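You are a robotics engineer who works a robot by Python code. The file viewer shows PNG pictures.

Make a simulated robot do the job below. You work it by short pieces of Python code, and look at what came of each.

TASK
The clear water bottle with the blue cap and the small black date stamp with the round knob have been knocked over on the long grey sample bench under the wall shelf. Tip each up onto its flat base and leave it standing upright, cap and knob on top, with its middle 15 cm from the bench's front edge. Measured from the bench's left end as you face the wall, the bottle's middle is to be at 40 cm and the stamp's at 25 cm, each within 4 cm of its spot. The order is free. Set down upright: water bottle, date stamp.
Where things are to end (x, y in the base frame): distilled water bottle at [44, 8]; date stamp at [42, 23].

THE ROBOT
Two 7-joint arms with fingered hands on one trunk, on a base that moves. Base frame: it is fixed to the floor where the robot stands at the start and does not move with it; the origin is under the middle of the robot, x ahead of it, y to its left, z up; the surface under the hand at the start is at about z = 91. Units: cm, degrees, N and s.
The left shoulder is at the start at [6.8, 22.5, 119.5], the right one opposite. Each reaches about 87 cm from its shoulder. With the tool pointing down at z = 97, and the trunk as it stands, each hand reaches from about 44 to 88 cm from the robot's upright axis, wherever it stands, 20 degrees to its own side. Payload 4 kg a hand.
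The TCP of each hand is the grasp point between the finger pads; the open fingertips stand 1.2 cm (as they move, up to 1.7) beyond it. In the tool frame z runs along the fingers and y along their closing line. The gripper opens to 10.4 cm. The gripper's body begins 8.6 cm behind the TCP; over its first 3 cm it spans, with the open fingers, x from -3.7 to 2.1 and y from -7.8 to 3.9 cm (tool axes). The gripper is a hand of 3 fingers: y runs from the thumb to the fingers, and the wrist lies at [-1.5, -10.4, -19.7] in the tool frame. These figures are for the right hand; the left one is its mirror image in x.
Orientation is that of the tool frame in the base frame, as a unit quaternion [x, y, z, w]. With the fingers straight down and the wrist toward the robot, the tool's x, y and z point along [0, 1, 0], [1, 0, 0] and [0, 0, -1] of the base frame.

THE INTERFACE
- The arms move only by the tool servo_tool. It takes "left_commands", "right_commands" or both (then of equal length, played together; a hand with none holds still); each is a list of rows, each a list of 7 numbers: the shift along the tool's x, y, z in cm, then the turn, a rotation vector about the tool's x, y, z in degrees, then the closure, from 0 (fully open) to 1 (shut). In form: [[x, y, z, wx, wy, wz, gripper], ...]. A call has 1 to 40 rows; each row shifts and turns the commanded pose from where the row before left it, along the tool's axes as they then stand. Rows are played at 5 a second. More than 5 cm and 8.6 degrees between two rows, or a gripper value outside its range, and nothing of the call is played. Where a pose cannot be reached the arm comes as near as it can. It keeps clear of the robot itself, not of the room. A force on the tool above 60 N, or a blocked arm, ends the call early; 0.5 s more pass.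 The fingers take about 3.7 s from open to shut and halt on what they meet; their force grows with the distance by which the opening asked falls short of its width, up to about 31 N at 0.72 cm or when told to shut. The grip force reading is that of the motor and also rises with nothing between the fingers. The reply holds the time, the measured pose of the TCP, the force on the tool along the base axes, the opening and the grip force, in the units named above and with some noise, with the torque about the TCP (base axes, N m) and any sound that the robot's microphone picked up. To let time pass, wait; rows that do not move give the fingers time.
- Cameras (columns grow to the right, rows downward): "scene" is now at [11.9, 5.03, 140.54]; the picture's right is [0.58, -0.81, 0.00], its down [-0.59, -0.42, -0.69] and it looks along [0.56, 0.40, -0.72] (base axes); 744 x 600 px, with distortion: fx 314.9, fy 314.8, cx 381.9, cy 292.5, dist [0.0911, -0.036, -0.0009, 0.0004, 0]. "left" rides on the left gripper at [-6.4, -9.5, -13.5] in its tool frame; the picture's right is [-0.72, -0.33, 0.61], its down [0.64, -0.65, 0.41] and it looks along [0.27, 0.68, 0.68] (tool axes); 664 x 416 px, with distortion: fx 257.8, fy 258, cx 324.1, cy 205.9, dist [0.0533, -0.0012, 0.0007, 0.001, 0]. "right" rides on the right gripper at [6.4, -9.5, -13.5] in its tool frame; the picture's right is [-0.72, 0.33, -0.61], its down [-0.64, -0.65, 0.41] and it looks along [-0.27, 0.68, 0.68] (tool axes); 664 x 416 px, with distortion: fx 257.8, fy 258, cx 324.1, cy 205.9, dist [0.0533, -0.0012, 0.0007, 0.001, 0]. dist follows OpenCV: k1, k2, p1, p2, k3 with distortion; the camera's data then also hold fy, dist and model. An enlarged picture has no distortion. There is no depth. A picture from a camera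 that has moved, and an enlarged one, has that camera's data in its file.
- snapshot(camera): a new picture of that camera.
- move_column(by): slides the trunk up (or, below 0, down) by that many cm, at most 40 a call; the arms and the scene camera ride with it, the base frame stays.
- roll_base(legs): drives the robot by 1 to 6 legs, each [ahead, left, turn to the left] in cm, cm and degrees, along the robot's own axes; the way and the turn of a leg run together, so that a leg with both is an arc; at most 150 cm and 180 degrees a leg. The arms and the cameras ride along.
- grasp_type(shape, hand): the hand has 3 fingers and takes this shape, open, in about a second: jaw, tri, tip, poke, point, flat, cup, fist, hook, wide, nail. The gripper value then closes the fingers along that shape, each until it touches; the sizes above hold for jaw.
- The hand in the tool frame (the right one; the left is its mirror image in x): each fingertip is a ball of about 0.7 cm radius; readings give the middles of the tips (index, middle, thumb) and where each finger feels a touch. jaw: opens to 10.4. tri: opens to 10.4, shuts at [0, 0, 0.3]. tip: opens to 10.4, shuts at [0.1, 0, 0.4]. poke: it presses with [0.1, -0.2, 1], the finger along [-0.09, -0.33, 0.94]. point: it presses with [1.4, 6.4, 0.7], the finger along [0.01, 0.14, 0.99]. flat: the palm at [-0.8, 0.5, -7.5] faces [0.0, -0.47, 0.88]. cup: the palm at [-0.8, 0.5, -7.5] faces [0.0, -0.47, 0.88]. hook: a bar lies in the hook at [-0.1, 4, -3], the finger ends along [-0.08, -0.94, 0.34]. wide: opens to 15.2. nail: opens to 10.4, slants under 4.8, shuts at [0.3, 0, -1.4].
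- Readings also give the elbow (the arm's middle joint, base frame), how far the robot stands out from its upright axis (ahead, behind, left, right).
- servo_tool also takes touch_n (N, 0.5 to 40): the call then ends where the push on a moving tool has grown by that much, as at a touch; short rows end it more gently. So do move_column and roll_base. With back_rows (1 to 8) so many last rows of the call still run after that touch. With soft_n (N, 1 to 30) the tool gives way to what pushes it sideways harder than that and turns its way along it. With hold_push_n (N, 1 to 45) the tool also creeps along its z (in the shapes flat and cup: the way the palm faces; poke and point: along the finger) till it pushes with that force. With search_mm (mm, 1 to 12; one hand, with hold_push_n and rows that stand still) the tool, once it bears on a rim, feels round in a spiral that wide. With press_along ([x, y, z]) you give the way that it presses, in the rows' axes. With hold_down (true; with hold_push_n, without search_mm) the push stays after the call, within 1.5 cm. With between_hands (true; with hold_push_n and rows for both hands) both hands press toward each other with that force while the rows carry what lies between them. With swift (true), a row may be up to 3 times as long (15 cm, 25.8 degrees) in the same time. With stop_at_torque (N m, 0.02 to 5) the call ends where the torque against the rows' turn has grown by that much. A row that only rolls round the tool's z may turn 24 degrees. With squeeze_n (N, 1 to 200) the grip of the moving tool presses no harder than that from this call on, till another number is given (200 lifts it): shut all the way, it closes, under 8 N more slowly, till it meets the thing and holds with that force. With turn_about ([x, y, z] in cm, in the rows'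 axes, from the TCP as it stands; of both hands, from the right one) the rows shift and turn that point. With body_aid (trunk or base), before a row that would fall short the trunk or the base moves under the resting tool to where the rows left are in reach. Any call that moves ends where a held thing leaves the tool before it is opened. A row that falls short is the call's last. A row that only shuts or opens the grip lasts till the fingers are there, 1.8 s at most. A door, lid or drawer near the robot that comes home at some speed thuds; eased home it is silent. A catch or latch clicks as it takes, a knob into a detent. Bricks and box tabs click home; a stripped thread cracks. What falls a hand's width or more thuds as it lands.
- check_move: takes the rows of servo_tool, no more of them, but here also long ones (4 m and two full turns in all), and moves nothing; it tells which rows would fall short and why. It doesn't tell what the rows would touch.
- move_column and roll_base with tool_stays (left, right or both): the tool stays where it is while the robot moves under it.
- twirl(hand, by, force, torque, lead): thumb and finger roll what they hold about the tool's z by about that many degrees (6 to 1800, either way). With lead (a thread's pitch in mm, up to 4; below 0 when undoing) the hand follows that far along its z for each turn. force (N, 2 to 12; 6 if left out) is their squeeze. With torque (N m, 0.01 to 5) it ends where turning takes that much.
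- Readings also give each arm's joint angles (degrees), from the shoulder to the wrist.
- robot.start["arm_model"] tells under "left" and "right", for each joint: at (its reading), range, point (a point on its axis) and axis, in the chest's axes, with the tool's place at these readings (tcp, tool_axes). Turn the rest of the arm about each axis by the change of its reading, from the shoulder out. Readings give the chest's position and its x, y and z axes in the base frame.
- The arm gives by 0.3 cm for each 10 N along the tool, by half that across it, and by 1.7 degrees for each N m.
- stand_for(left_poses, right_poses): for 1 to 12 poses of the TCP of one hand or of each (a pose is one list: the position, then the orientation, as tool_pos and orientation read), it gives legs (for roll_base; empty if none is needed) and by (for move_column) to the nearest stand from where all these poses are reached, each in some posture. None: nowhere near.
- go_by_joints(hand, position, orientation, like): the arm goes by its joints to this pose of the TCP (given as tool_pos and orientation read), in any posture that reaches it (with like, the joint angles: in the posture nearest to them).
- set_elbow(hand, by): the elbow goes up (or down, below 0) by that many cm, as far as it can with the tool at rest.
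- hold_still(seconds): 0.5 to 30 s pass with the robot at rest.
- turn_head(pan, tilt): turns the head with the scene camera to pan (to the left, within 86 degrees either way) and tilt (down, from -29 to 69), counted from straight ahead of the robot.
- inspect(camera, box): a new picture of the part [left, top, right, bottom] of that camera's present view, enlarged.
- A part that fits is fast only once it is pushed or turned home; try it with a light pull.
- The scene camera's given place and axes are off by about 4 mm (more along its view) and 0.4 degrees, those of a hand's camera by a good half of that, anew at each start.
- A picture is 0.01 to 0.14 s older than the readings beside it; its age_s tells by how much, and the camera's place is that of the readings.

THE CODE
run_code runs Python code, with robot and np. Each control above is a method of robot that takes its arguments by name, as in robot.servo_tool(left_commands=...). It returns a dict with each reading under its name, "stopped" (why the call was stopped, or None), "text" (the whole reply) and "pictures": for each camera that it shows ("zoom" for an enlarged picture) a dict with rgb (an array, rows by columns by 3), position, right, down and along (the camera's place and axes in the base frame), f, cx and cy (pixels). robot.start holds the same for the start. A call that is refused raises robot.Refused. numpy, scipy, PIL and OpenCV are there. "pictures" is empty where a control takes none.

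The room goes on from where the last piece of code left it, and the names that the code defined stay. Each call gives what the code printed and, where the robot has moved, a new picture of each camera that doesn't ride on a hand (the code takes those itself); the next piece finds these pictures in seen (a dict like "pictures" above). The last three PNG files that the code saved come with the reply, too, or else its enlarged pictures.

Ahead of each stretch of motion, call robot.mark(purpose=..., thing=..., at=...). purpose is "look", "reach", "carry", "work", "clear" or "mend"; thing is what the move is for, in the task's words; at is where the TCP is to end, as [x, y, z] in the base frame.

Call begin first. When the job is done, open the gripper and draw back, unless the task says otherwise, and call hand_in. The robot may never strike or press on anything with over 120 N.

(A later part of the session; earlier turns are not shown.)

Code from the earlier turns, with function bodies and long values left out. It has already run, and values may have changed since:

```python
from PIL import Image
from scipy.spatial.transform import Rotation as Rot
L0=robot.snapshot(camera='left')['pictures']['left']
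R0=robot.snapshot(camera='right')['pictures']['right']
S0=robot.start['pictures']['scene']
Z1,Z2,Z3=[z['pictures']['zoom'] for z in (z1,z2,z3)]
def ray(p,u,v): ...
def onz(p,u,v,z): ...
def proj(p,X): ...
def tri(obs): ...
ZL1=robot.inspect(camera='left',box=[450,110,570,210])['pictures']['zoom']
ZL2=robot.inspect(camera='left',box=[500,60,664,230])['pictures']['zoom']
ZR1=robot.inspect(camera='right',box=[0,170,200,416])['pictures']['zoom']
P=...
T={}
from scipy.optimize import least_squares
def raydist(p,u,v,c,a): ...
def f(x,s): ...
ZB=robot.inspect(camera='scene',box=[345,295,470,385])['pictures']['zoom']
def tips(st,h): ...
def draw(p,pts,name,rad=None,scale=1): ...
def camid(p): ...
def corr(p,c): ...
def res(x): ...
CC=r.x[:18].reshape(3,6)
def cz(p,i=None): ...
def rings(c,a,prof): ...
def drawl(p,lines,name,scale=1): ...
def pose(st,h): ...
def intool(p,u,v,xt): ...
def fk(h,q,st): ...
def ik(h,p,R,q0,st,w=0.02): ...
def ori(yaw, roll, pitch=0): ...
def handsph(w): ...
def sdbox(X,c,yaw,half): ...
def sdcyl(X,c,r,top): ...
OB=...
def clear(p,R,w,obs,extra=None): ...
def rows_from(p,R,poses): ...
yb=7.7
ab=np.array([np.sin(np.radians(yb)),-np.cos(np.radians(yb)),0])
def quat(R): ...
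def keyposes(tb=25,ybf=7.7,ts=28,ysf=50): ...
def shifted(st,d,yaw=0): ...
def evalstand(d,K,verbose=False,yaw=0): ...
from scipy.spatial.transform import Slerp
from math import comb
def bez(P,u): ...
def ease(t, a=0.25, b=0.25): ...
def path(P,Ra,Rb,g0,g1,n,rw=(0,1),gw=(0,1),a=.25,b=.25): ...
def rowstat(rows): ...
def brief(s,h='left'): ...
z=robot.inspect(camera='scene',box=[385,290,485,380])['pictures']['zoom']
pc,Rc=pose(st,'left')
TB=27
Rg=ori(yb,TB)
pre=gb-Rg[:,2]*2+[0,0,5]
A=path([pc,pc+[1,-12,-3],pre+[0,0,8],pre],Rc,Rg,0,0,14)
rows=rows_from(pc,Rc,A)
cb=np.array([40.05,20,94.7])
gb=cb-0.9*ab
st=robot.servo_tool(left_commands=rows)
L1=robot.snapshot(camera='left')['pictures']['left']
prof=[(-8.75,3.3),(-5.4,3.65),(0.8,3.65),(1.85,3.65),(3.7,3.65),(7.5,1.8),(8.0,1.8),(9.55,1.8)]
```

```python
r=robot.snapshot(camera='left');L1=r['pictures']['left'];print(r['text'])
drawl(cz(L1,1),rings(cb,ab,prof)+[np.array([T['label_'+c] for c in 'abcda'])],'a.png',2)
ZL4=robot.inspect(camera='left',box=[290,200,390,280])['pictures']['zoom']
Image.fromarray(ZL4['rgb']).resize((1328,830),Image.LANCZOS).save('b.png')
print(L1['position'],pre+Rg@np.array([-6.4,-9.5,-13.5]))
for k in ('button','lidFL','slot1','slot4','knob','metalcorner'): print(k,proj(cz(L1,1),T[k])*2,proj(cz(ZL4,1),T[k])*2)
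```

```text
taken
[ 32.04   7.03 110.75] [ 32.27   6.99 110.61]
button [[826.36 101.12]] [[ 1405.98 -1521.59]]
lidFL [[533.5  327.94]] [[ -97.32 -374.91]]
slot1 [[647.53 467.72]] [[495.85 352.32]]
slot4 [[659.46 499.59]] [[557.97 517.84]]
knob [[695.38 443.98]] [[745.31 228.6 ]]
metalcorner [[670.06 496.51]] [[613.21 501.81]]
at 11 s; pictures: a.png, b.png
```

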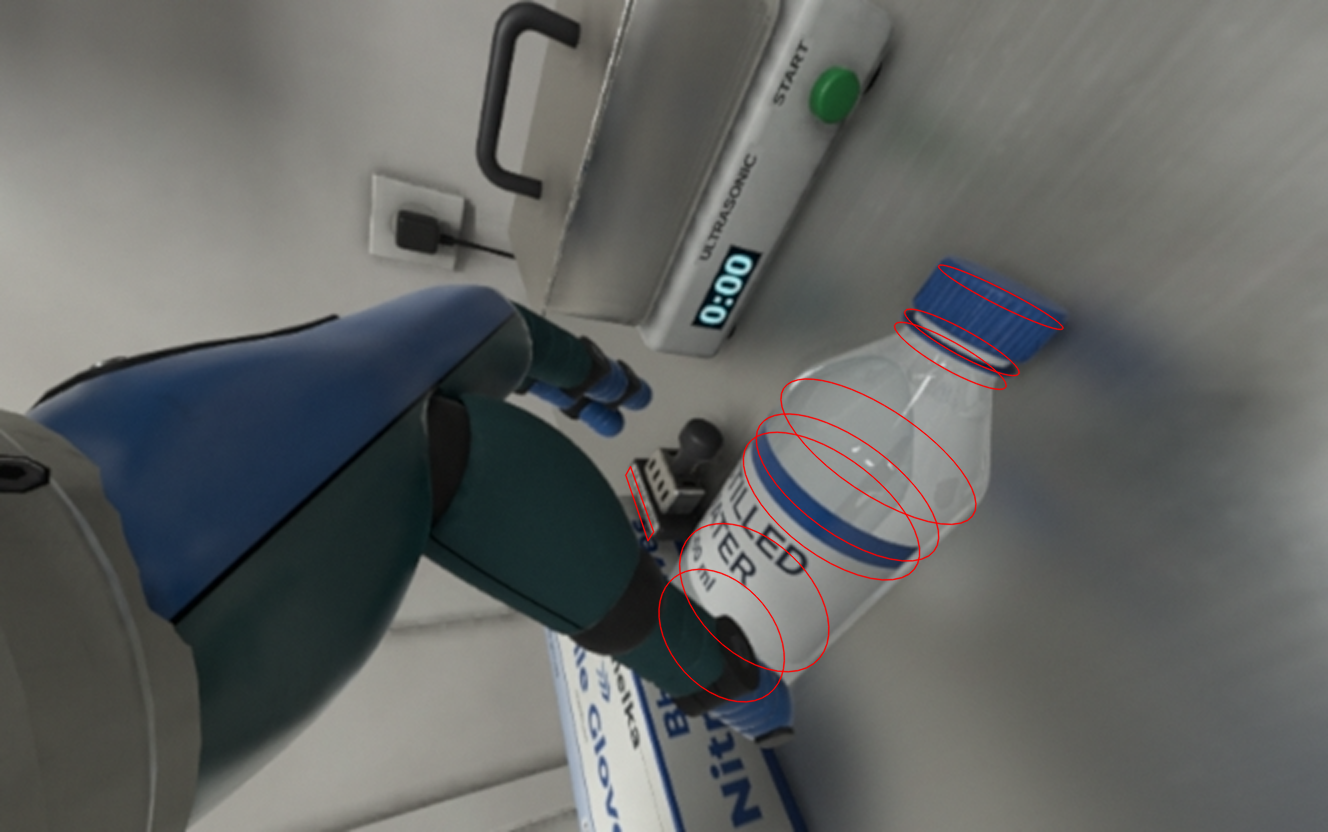

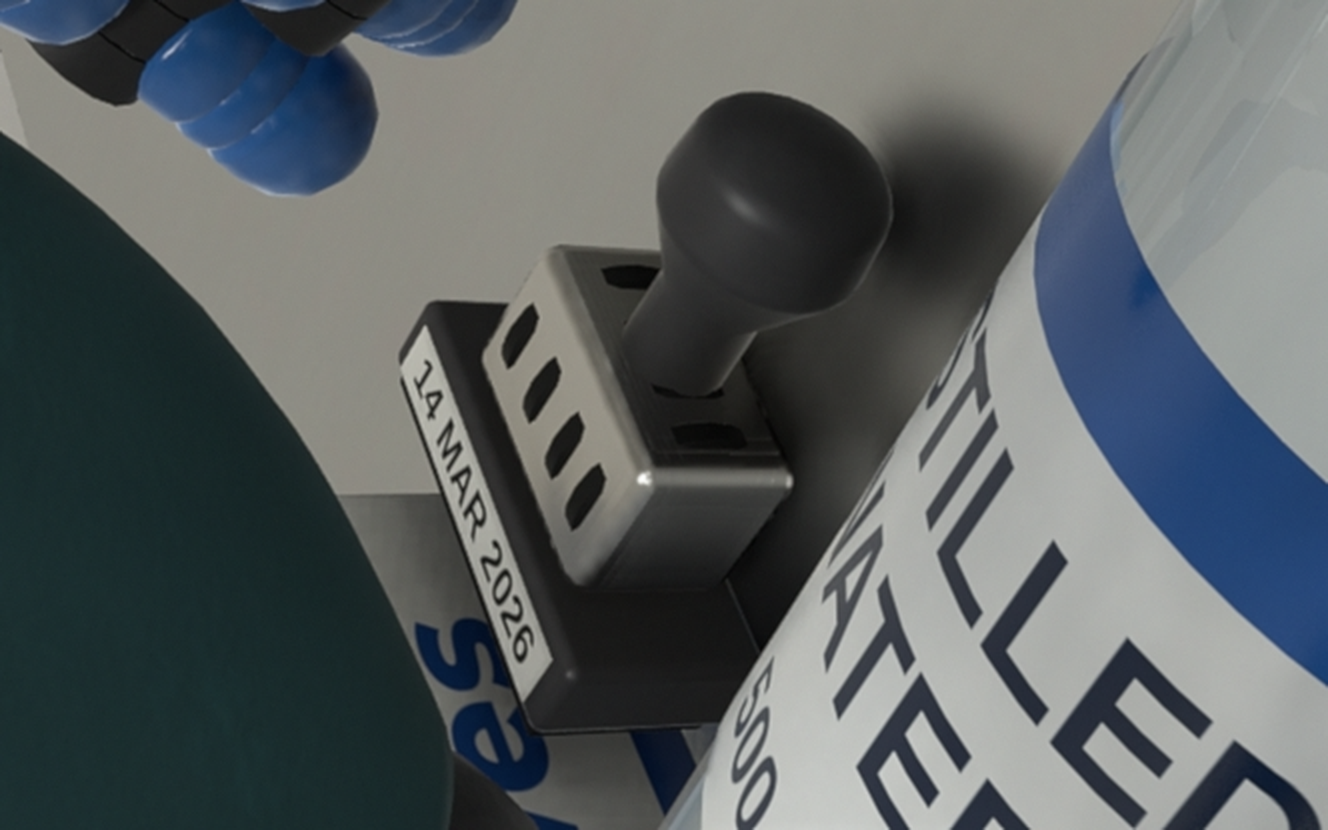

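```python
ZS2=z
def camid(p):
    if 'cid' in p: return p['cid']
    pos=np.array(p['position'])
    return int(np.argmin([np.linalg.norm(pos-q['position']) for q in (S0,L0,R0)]))
L1['cid']=1;ZL4['cid']=1;ZS2['cid']=0
for k,(u,v) in dict(slot1=(521,337),slot4=(586,497),knob=(774,205),metalcorner=(644,479),label_a=(401,368),label_b=(426,325),label_c=(552,658),label_d=(524,702)).items(): P[k].append((ZL4,u/2-.25,v/2-.25))
P['button'].append((L1,834/2,95/2))
for k,(u,v) in dict(slot1=(358,131),slot4=(311,191),metalcorner=(334,221)).items(): P[k].append((ZS2,u/1.5,v/1.5))
P['mc_low']=[(Z2,353,437),(ZL4,789/2,481/2),(ZS2,331/1.5,267/1.5)]
P['mc_far']=[(Z2,447,266),(ZL4,556/2,250/2),(ZL1,269,196)]
use=[k for k in P if k not in('500','beakerrim','ultrabot','backleft','basebot')]
for k in use:
    if k not in T: T[k]=tri(P[k])[0]
r=least_squares(res,np.r_[CC.ravel(),np.concatenate([T[k] for k in use])],jac='3-point')
CC=r.x[:18].reshape(3,6);print(CC,r.cost)
for k,o in P.items():
    T[k],e=tri([(cz(p),u,v) for p,u,v in o]);print(k,T[k],e)
sil=[(Z1,283,274),(Z1,445,338),(ZB,300/1.5,592/1.5),(ZB,600/1.5,722/1.5),(ZB,100/1.5,496/1.5),(ZL2,478,224),(ZL2,606,107),(ZL2,652,303),(ZR1,125,249),(ZR1,3,203),(ZR1,22,369),(ZL4,1040/2,215/2),(ZL4,770/2,640/2),(L1,845/2,632/2),(L1,985/2,495/2)]
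r=least_squares(f,[40.5,95,0.1,3.4],args=([(cz(p),u,v) for p,u,v in sil],));print(r.x,np.degrees(r.x[2]),r.fun)
bx=r.x
```

```text
[[ 0.17  0.14 -0.2  -0.07  0.2  -0.25]
 [-0.1  -0.02  0.36 -0.1  -0.13  0.14]
 [-0.36  0.12  0.17  0.03 -0.01 -0.02]] 14.313676360216878
backleft [87.37 53.38 89.48] [0.63, 0.51, 0.18]
lidFL [ 53.9   23.75 102.92] [0.07, 0.04, 0.07]
lidFR [ 55.73   6.92 103.01] [0.03, 0.03]
lidBL [ 64.81  24.87 102.97] [0.02, 0.05, 0.06]
lidBR [ 66.43   8.07 103.28] [0.04, 0.04]
button [54.16  9.46 93.65] [0.01, 0.03, 0.02, 0.02]
boxTopBR [50.52 35.26 97.29] [0.02, 0.02]
boxTopFR [29.7  33.04 97.11] [0.07, 0.07]
slot1 [50.77 31.55 93.46] [0.02, 0.04, 0.03, 0.03, 0.04]
slot4 [48.15 31.4  93.46] [0.01, 0.02, 0.02, 0.04]
label_a [52.   34.   93.83] [0.01, 0.0, 0.01]
label_b [52.08 33.11 93.81] [0.01, 0.01, 0.01]
label_c [46.67 32.68 93.84] [0.03, 0.01, 0.02]
label_d [46.58 33.58 93.85] [0.03, 0.02, 0.02]
knob [49.72 27.56 92.18] [0.04, 0.04, 0.07, 0.03]
metalcorner [47.68 30.34 93.35] [0.02, 0.04, 0.03, 0.05]
basebot [46.3  32.61 90.94] [0.02, 0.02]
cap [41.43 11.19 94.42] [0.01, 0.01]
500 [40.46 24.59 97.68] [0.23, 0.23]
beakerrim [ 47.72  -3.36 100.35] [0.02, 0.02]
ultrabot [53.68 23.93 91.56] [0.02, 0.02]
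mc_low [47.73 30.39 91.21] [0.04, 0.04, 0.06]
mc_far [51.39 30.59 93.21] [0.02, 0.01, 0.01]
[40.24 94.36  0.14  3.58] 7.801336688829738 [-0.03  0.04  0.15  0.03  0.07 -0.05 -0.02 -0.29 -0.08  0.03  0.08  0.07
  0.05  0.05 -0.1 ]
at 11 s; pictures: none, as the robot has not moved
```

```python
ZBEN=90.77
cb=np.array([40.24,20,94.36]);gb=cb-0.9*ab
pc,Rc=pose(st,'left')
B=path([pc,gb+[0,0,3],gb],Rc,Rg,0,0.12,6,a=.2,b=.5)
rows=rows_from(pc,Rc,B);print(rowstat(rows))
robot.mark(purpose='reach',thing='water bottle',at=[float(v) for v in gb])
st=robot.servo_tool(left_commands=rows+[[0,0,0,0,0,0,1.0]],squeeze_n=25);brief(st)
L2=robot.snapshot(camera='left')['pictures']['left'];L2['cid']=1
prof=[(-8.8,3.3),(-5.45,3.58),(0.8,3.58),(1.85,3.58),(3.7,3.58),(7.55,1.8),(8.05,1.8),(9.6,1.8)]
drawl(cz(L2),rings(cb,ab,prof)+[np.array([T['label_'+c] for c in 'abcda'])],'a.png',2)
print(gb)
```

```text
(6, np.float64(2.08), np.float64(0.05))
stopped: None
clock: 13.9
left_tool_pos: [40.1, 20.97, 94.21]
left_orientation: [0.641, 0.731, 0.154, -0.176]
left_ft_force: [-0.3, 0.0, -0.5]
left_torque: [0.0, 0.02, -0.01]
left_finger_gap: 6.28
left_grasp_force: 25.2
left_shape: jaw
left_fingertips: [[-0.58, 4.05, 0.52], [1.17, 4.23, 0.34], [-0.13, -3.61, 0.42]]
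left_touch: [[-0.55, 3.8, 0.18], [1.14, 3.61, 0.36], [-0.14, -3.2, 0.29]]
left_joint angles: [35.5, 37.6, -59.7, 97.8, 5.2, -91.2, 59.8]
left_elbow: [11.97, 37.85, 118.14]
left joints allow a turn about the tool's z of: [160.0, -120.0]
robot x, y, heading: [-15.06, 0.02, -0.0]
chest position: [-14.61, 0.18, 138.44]
[40.12 20.89 94.36]
at 14 s; pictures: scene, a.png
```

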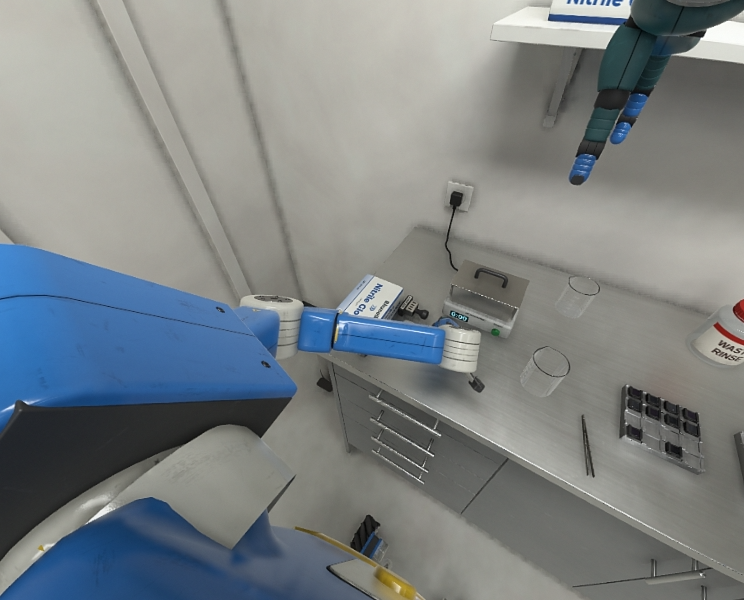

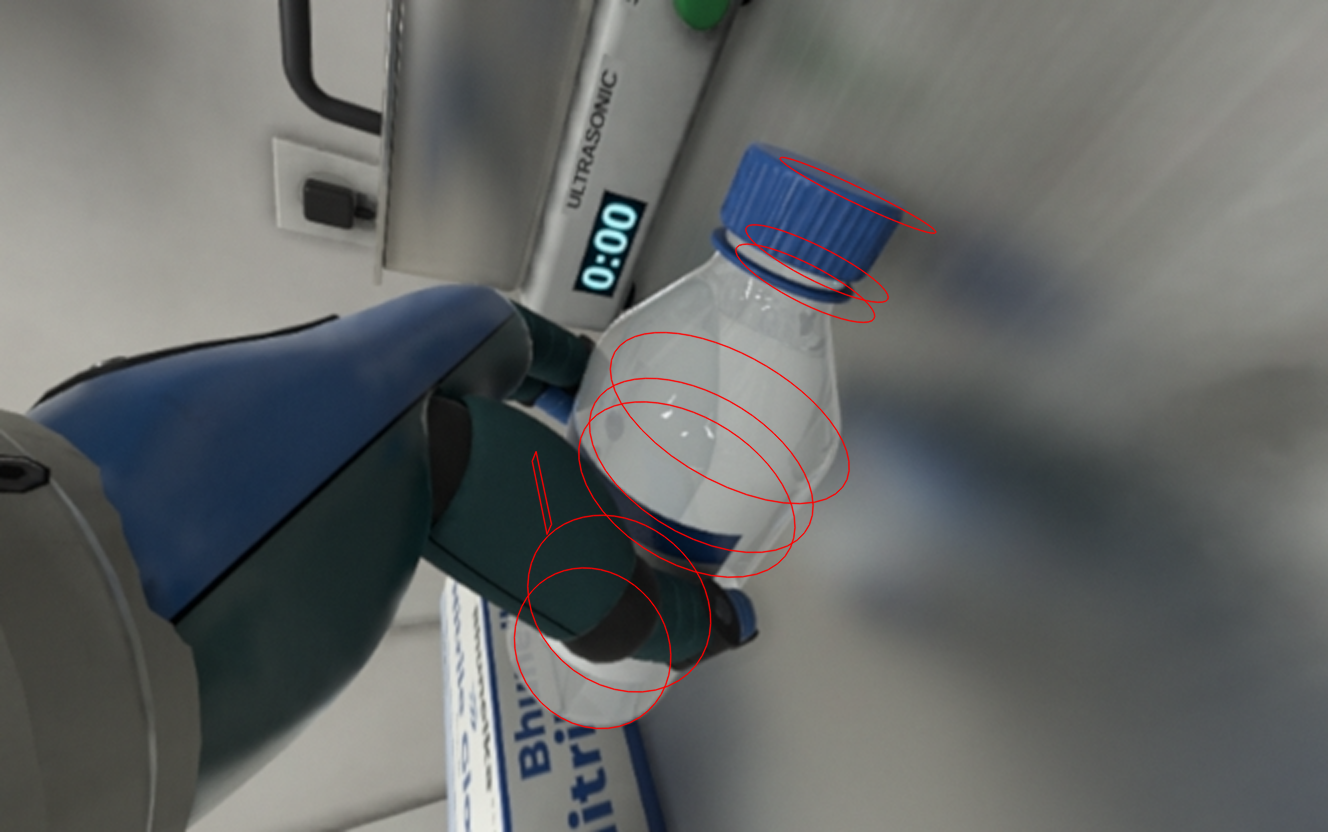

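```python
def toolcam(p,st):
    # left camera expressed in the tool frame
    q=cz(p,1);pt,Rt=pose(st,'left');q=dict(q)
    q['position']=Rt.T@(q['position']-pt)
    for k in('right','down','along'): q[k]=Rt.T@q[k]
    return q
def ringdist(p,u,v,c,a,h,r):
    o,d=ray(p,u,v);e1=np.cross(a,[0.1,1,0.3]);e1/=np.linalg.norm(e1);e2=np.cross(a,e1)
    t=np.linspace(0,2*np.pi,1440);X=c+a*h+r*(np.outer(np.cos(t),e1)+np.outer(np.sin(t),e2))
    return np.linalg.norm(np.cross(X-o,d),axis=1).min()
ZL5=robot.inspect(camera='left',box=[220,60,480,375])['pictures']['zoom'];ZL5['cid']=1
Image.fromarray(ZL5['rgb']).resize((1328,830),Image.LANCZOS).save('a.png')
R1=robot.snapshot(camera='right')['pictures']['right'];R1['cid']=2
uv=proj(R1,cb)[0];print(uv)
ZR2=robot.inspect(camera='right',box=[int(max(0,uv[0]-70)),int(uv[1]-45),int(uv[0]+80),int(uv[1]+50)])['pictures']['zoom'];ZR2['cid']=2
drawl(cz(ZR2),rings(cb,ab,prof)+[np.array([T['label_'+c] for c in 'abcda'])],'b.png',2)
```

```text
[116.33 270.42]
at 14 s; pictures: a.png, b.png
```

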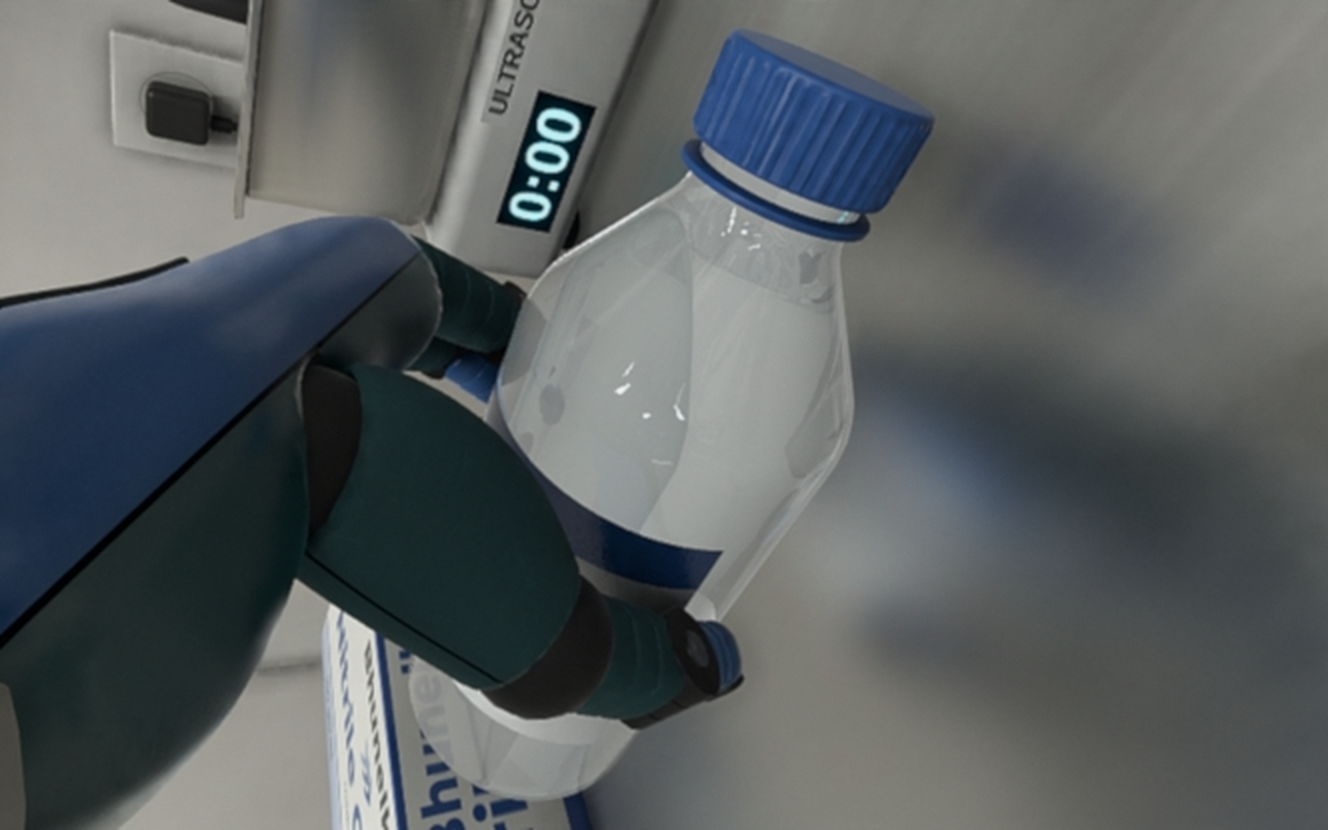

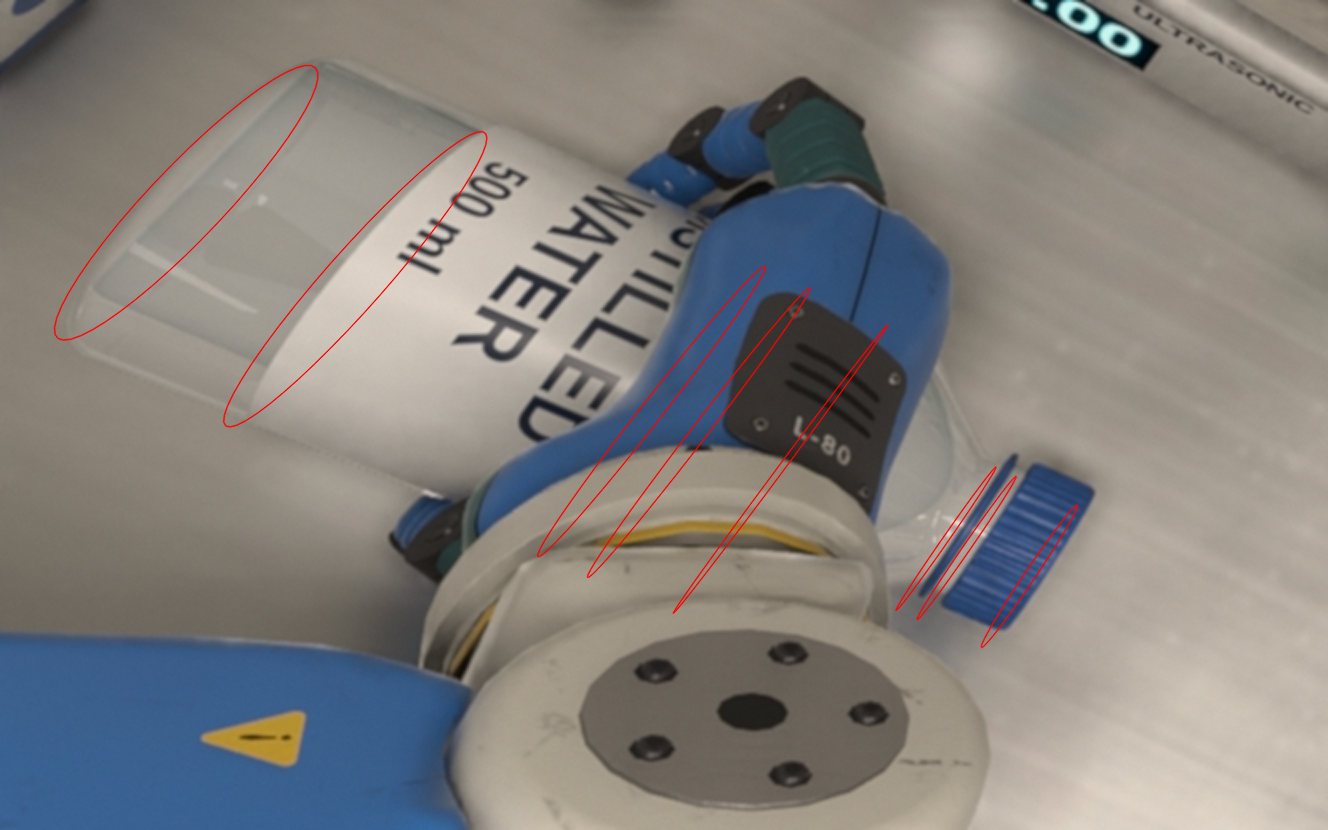

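```python
def fitaxis(obs,c0,a0):
    e1=np.cross(a0,[1,0.1,0.1]);e1/=np.linalg.norm(e1);e2=np.cross(a0,e1)
    def mk(x):
        a=a0+x[2]*e1+x[3]*e2;return c0+x[0]*e1+x[1]*e2,a/np.linalg.norm(a)
    def g(x):
        c,a=mk(x);return [raydist(p,u,v,c,a)-r for p,u,v,r in obs]
    r=least_squares(g,np.zeros(4),jac='3-point');return *mk(r.x),r.fun
a_,b_=cz(ZL5),cz(ZR2)
obs=[(a_,u/2,v/2,r) for u,v,r in [(722,50,1.8),(696,112,1.8),(928,135,1.8),(888,200,1.8),(490,405,3.58),(820,490,3.58),(735,602,3.58),(620,748,3.58)]]+[(b_,u/2,v/2,r) for u,v,r in [(350,64,3.58),(620,180,3.58),(100,362,3.58),(410,492,3.58),(1065,476,1.8),(970,618,1.8)]]
c1,a1,e=fitaxis(obs,cb,ab);print(c1,a1*100,ab*100,e)
pc,Rc=pose(st,'left')
a_t=Rc.T@a1;base_t=Rc.T@(c1-8.8*a1-pc);print(a_t,base_t)
def upright(R,a_t):
    a=R@a_t;ax=np.cross(a,[0,0,1]);s=np.linalg.norm(ax)
    return Rot.from_rotvec(ax/s*np.arctan2(s,a[2])).as_matrix()@R
Rf=upright(ori(15,TB-90),a_t)
TGB=np.array([43.7,7.8,ZBEN]);pf=TGB-Rf@base_t;print(pf)
hov=pf+[0,0,1.8]
C=path([pc,pc+[0,0,13],hov+[0,0,9],hov],Rc,Rf,1,1,22,rw=(.13,.88))
rows=rows_from(pc,Rc,C);print(rowstat(rows))
BP=np.concatenate(rings(base_t+8.8*a_t,a_t,prof))
for p,R,_ in C[::2]:
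    X=p+BP@R.T;print(p,clear(p,R,7,OB),{k:round(float(g(X).min()),1) for k,g in OB.items()})
print(robot.check_move(left_commands=rows)['text'])
```

```text
[40.43 20.03 94.79] [ 14.75 -98.88   2.14] [ 13.4 -99.1   0. ] [ 0.   -0.   -0.04 -0.04 -0.07  0.03  0.01 -0.11 -0.09  0.05 -0.04  0.06
 -0.03 -0.01]
[-0.88  0.02 -0.47] [7.14 0.06 3.2 ]
[43.66  7.21 98.58]
(22, np.float64(1.81), np.float64(6.74))
[40.1  20.97 94.42] {'bench': 2.4, 'box': 11.0, 'clean': 6.3, 'beaker': 13.8} {'bench': 0.5, 'box': 5.0, 'clean': 9.3, 'beaker': 10.5}
[40.13 20.87 96.06] {'bench': 4.0, 'box': 11.1, 'clean': 6.3, 'beaker': 14.1} {'bench': 2.2, 'box': 5.1, 'clean': 9.3, 'beaker': 10.4}
[40.28 20.26 98.96] {'bench': 7.0, 'box': 11.8, 'clean': 6.2, 'beaker': 15.6} {'bench': 4.7, 'box': 5.8, 'clean': 9.2, 'beaker': 9.8}
[ 40.69  18.7  102.09] {'bench': 10.1, 'box': 13.9, 'clean': 6.7, 'beaker': 16.7} {'bench': 6.3, 'box': 8.0, 'clean': 8.9, 'beaker': 9.1}
[ 41.25  16.54 104.3 ] {'bench': 12.3, 'box': 16.7, 'clean': 7.3, 'beaker': 15.5} {'bench': 7.1, 'box': 10.5, 'clean': 9.0, 'beaker': 10.5}
[ 41.88  14.09 105.54] {'bench': 13.5, 'box': 19.4, 'clean': 7.4, 'beaker': 13.5} {'bench': 7.3, 'box': 12.9, 'clean': 8.7, 'beaker': 10.4}
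[ 42.52  11.64 105.81] {'bench': 13.6, 'box': 20.4, 'clean': 7.0, 'beaker': 11.4} {'bench': 7.0, 'box': 15.6, 'clean': 8.3, 'beaker': 9.4}
[ 43.08   9.48 105.11] {'bench': 12.7, 'box': 18.6, 'clean': 6.2, 'beaker': 9.3} {'bench': 6.1, 'box': 18.7, 'clean': 7.9, 'beaker': 7.7}
[ 43.48   7.92 103.46] {'bench': 10.9, 'box': 14.0, 'clean': 5.1, 'beaker': 7.4} {'bench': 4.7, 'box': 21.7, 'clean': 7.6, 'beaker': 5.2}
[ 43.64   7.31 101.63] {'bench': 9.1, 'box': 11.2, 'clean': 5.0, 'beaker': 6.4} {'bench': 3.1, 'box': 22.8, 'clean': 7.5, 'beaker': 4.2}
[ 43.66   7.21 100.52] {'bench': 8.0, 'box': 10.4, 'clean': 4.9, 'beaker': 6.2} {'bench': 1.9, 'box': 22.9, 'clean': 7.5, 'beaker': 4.1}
every row is in reach
left fingertips at the last pose, as now bent (base frame): [[47.8, 7.5, 100.8], [47.7, 8.4, 99.4], [40.3, 5.7, 100.3]]
at 14 s; pictures: scene
```

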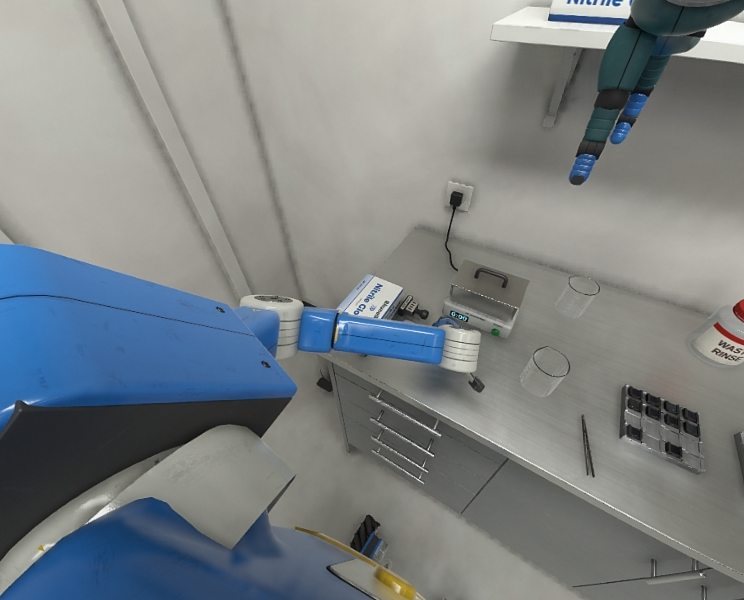

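```python
robot.mark(purpose='carry',thing='water bottle',at=[float(v) for v in pf])
st=robot.servo_tool(left_commands=rows);brief(st)
def zoomat(cam,X,hw,hh):
    cid={'scene':0,'left':1,'right':2}[cam]
    p=robot.snapshot(camera=cam)['pictures'][cam];u,v=proj(p,X)[0];H,W=p['rgb'].shape[:2]
    z=robot.inspect(camera=cam,box=[int(max(0,u-hw)),int(max(0,v-hh)),int(min(W,u+hw)),int(min(H,v+hh))])['pictures']['zoom'];z['cid']=cid;return z
pc,Rc=pose(st,'left');cn=pc+Rc@(base_t+8.8*a_t);an=Rc@a_t;print(cn,an*100)
V1=robot.inspect(camera='left',box=[220,60,480,375])['pictures']['zoom'];V1['cid']=1
V0=zoomat('scene',cn,55,45);V2=zoomat('right',cn,75,47)
for p,n,s in ((V0,'a',1.5),(V1,'b',2),(V2,'c',2)): drawl(cz(p),rings(cn,an,prof),n+'.png',s)
```

```text
stopped: None
clock: 19.3
left_tool_pos: [43.69, 7.15, 100.4]
left_orientation: [0.525, 0.681, -0.306, 0.409]
left_ft_force: [-0.1, 0.3, -5.0]
left_torque: [-0.02, 0.03, -0.02]
left_finger_gap: 6.19
left_grasp_force: 24.5
left_shape: jaw
left_fingertips: [[-0.66, 3.86, 0.48], [1.17, 4.23, 0.34], [-0.04, -3.59, 0.39]]
left_touch: [[-0.41, 3.54, 0.17], [1.09, 3.87, 0.38], [0.04, -3.19, 0.34]]
left_joint angles: [11.4, 32.9, -32.1, 97.2, 33.6, -20.6, 71.4]
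left_elbow: [1.18, 38.06, 111.68]
left joints allow a turn about the tool's z of: [320.0, -170.0]
robot x, y, heading: [-15.06, 0.02, -0.0]
chest position: [-14.62, 0.17, 138.48]
[ 43.73   7.74 101.4 ] [  0.55  -0.4  100.  ]
at 19 s; pictures: scene, a.png, b.png, c.png
```

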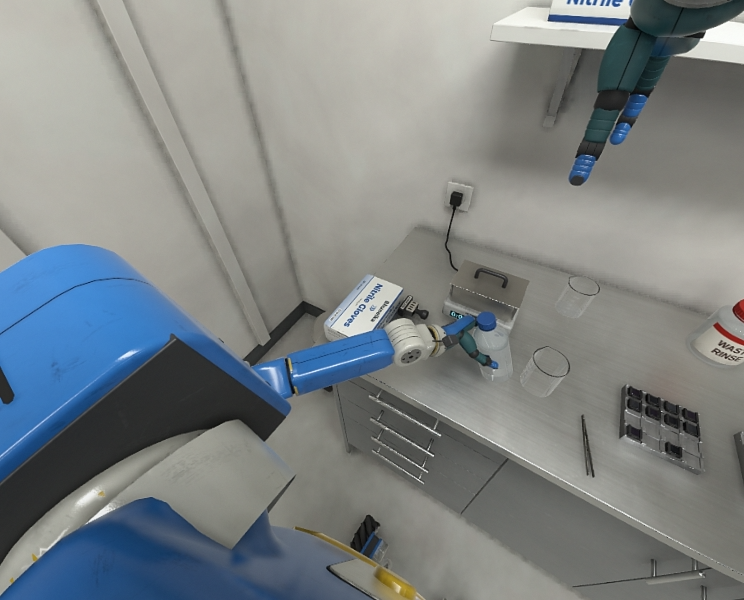

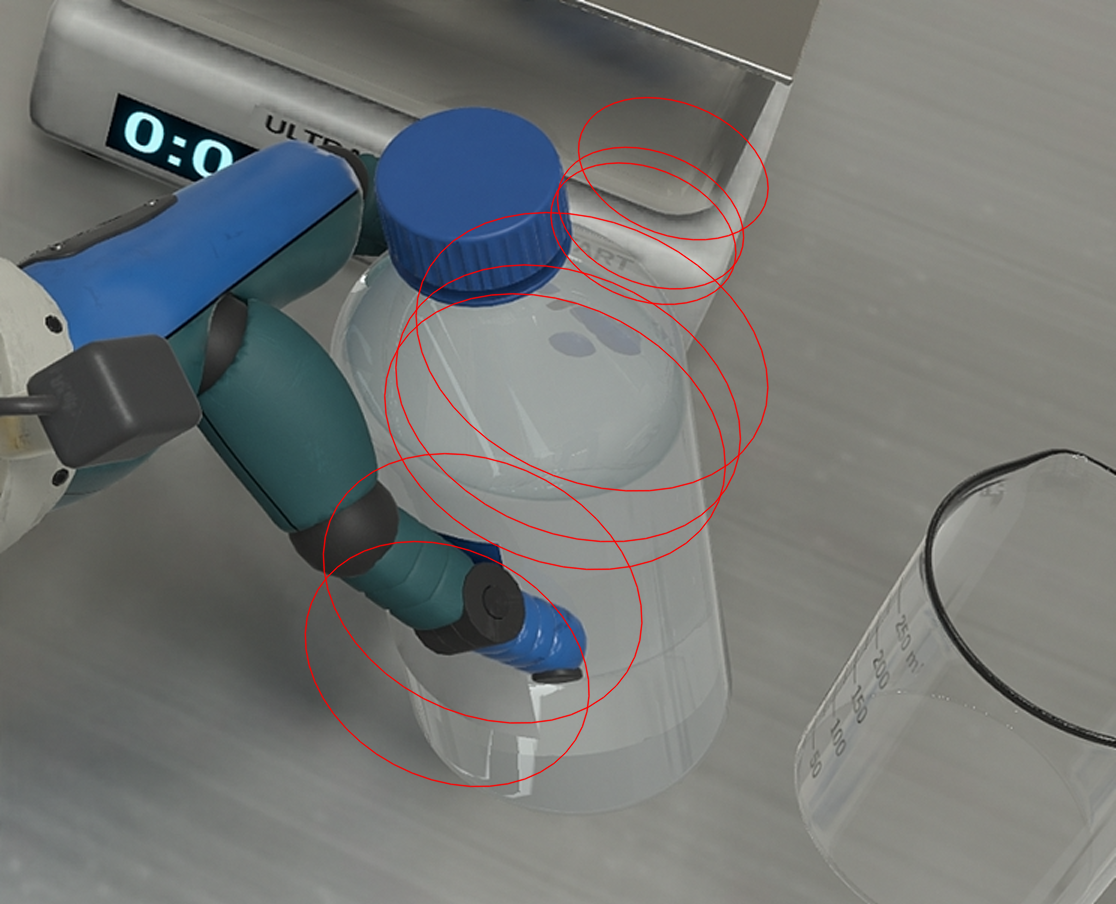

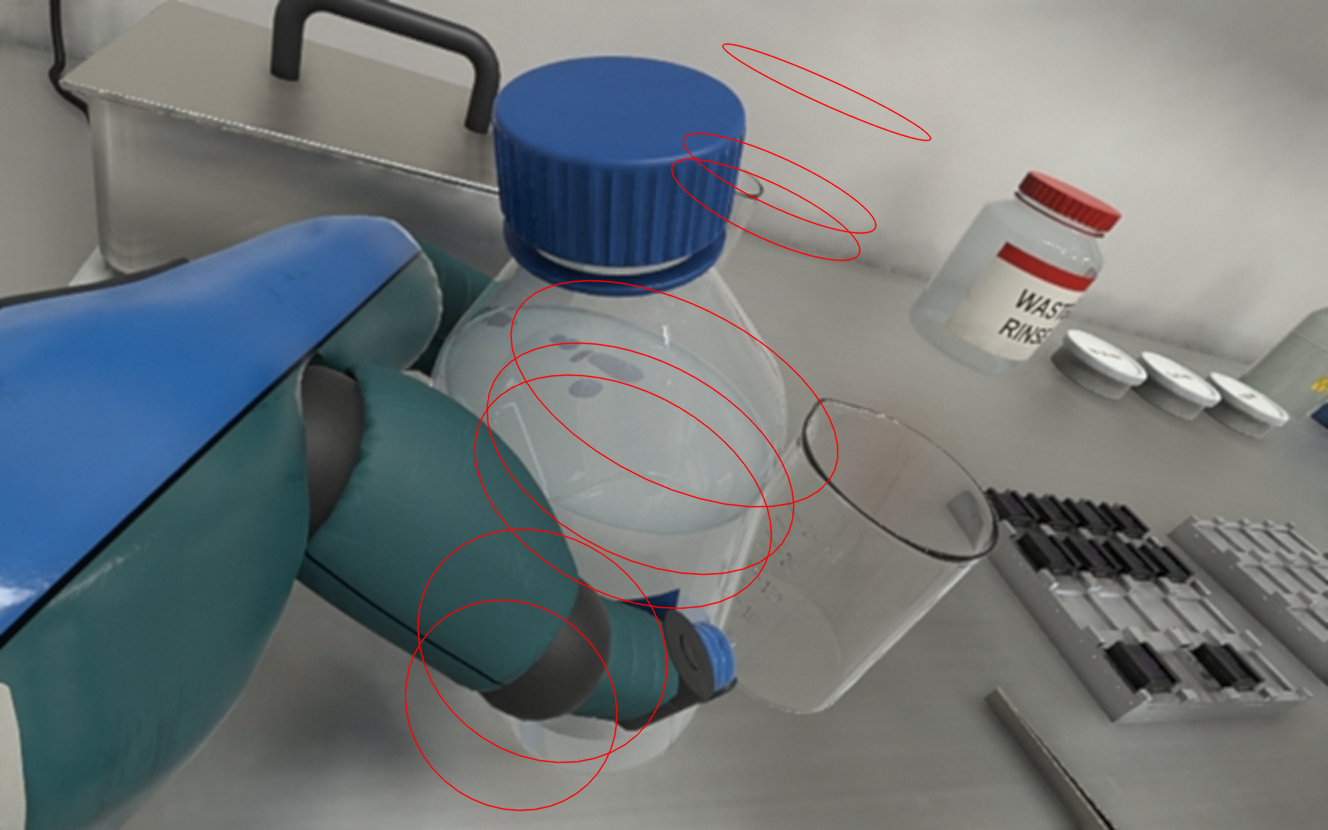

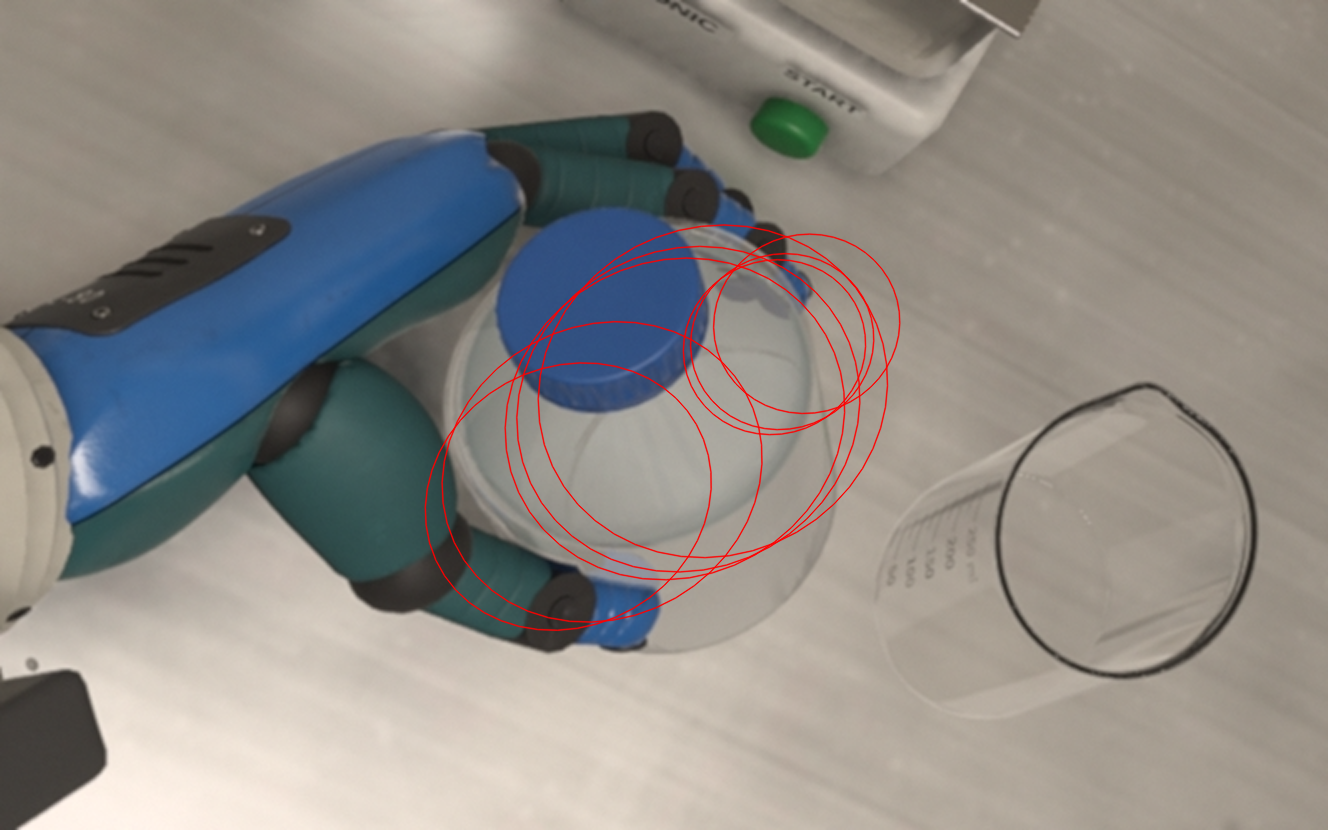

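```python
v0,v1,v2=cz(V0),cz(V1),cz(V2)
cap,e=tri([(v0,469/1.5,173/1.5),(v1,619/2,104/2),(v2,602/2,294/2)]);print(cap,e)
obs=[(v0,u/1.5,v/1.5,3.58) for u,v in [(692,390),(728,660),(335,365),(412,700)]]+[(v1,u/2,v/2,r) for u,v,r in [(775,490,3.58),(728,620,3.58),(497,160,1.8),(742,170,1.8)]]+[(v2,835/2,450/2,3.58)]
a0=cap-pc;a0/=np.linalg.norm(a0)
def fit2(obs,cap,a0):
    e1=np.cross(a0,[1,0.1,0.1]);e1/=np.linalg.norm(e1);e2=np.cross(a0,e1)
    mk=lambda x:(cap+x[:3],(a0+x[3]*e1+x[4]*e2)/np.linalg.norm(a0+x[3]*e1+x[4]*e2))
    def g(x):
        c,a=mk(x);return [raydist(p,u,v,c,a)-r for p,u,v,r in obs]+list(x[:3]*2)
    r=least_squares(g,np.zeros(5),jac='3-point');return *mk(r.x),r.fun
cp,a2,e=fit2(obs,cap,a0);print(cp,a2*100,np.degrees(np.arccos(a2[2])),e)
c2=cp-9.6*a2
for p,n,s in ((V0,'a',1.5),(V1,'b',2),(V2,'c',2)): drawl(cz(p),rings(c2,a2,prof),n+'.png',s)
print('lowest',np.concatenate(rings(c2,a2,prof))[:,2].min())
a_t2=Rc.T@a2;base_t2=Rc.T@(c2-8.8*a2-pc);print(a_t2,base_t2)
```

```text
[ 42.28  11.06 110.04] [0.1, 0.06, 0.05]
[ 42.29  11.04 110.05] [-13.8   31.6   93.87] 20.169158460111028 [-0.02 -0.04 -0.11  0.04  0.03  0.01 -0.04 -0.02  0.05  0.02 -0.04  0.02]
lowest 91.63593353679825
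[-0.66 -0.04 -0.75] [5.67 0.5  5.55]
at 19 s; pictures: a.png, b.png, c.png
```

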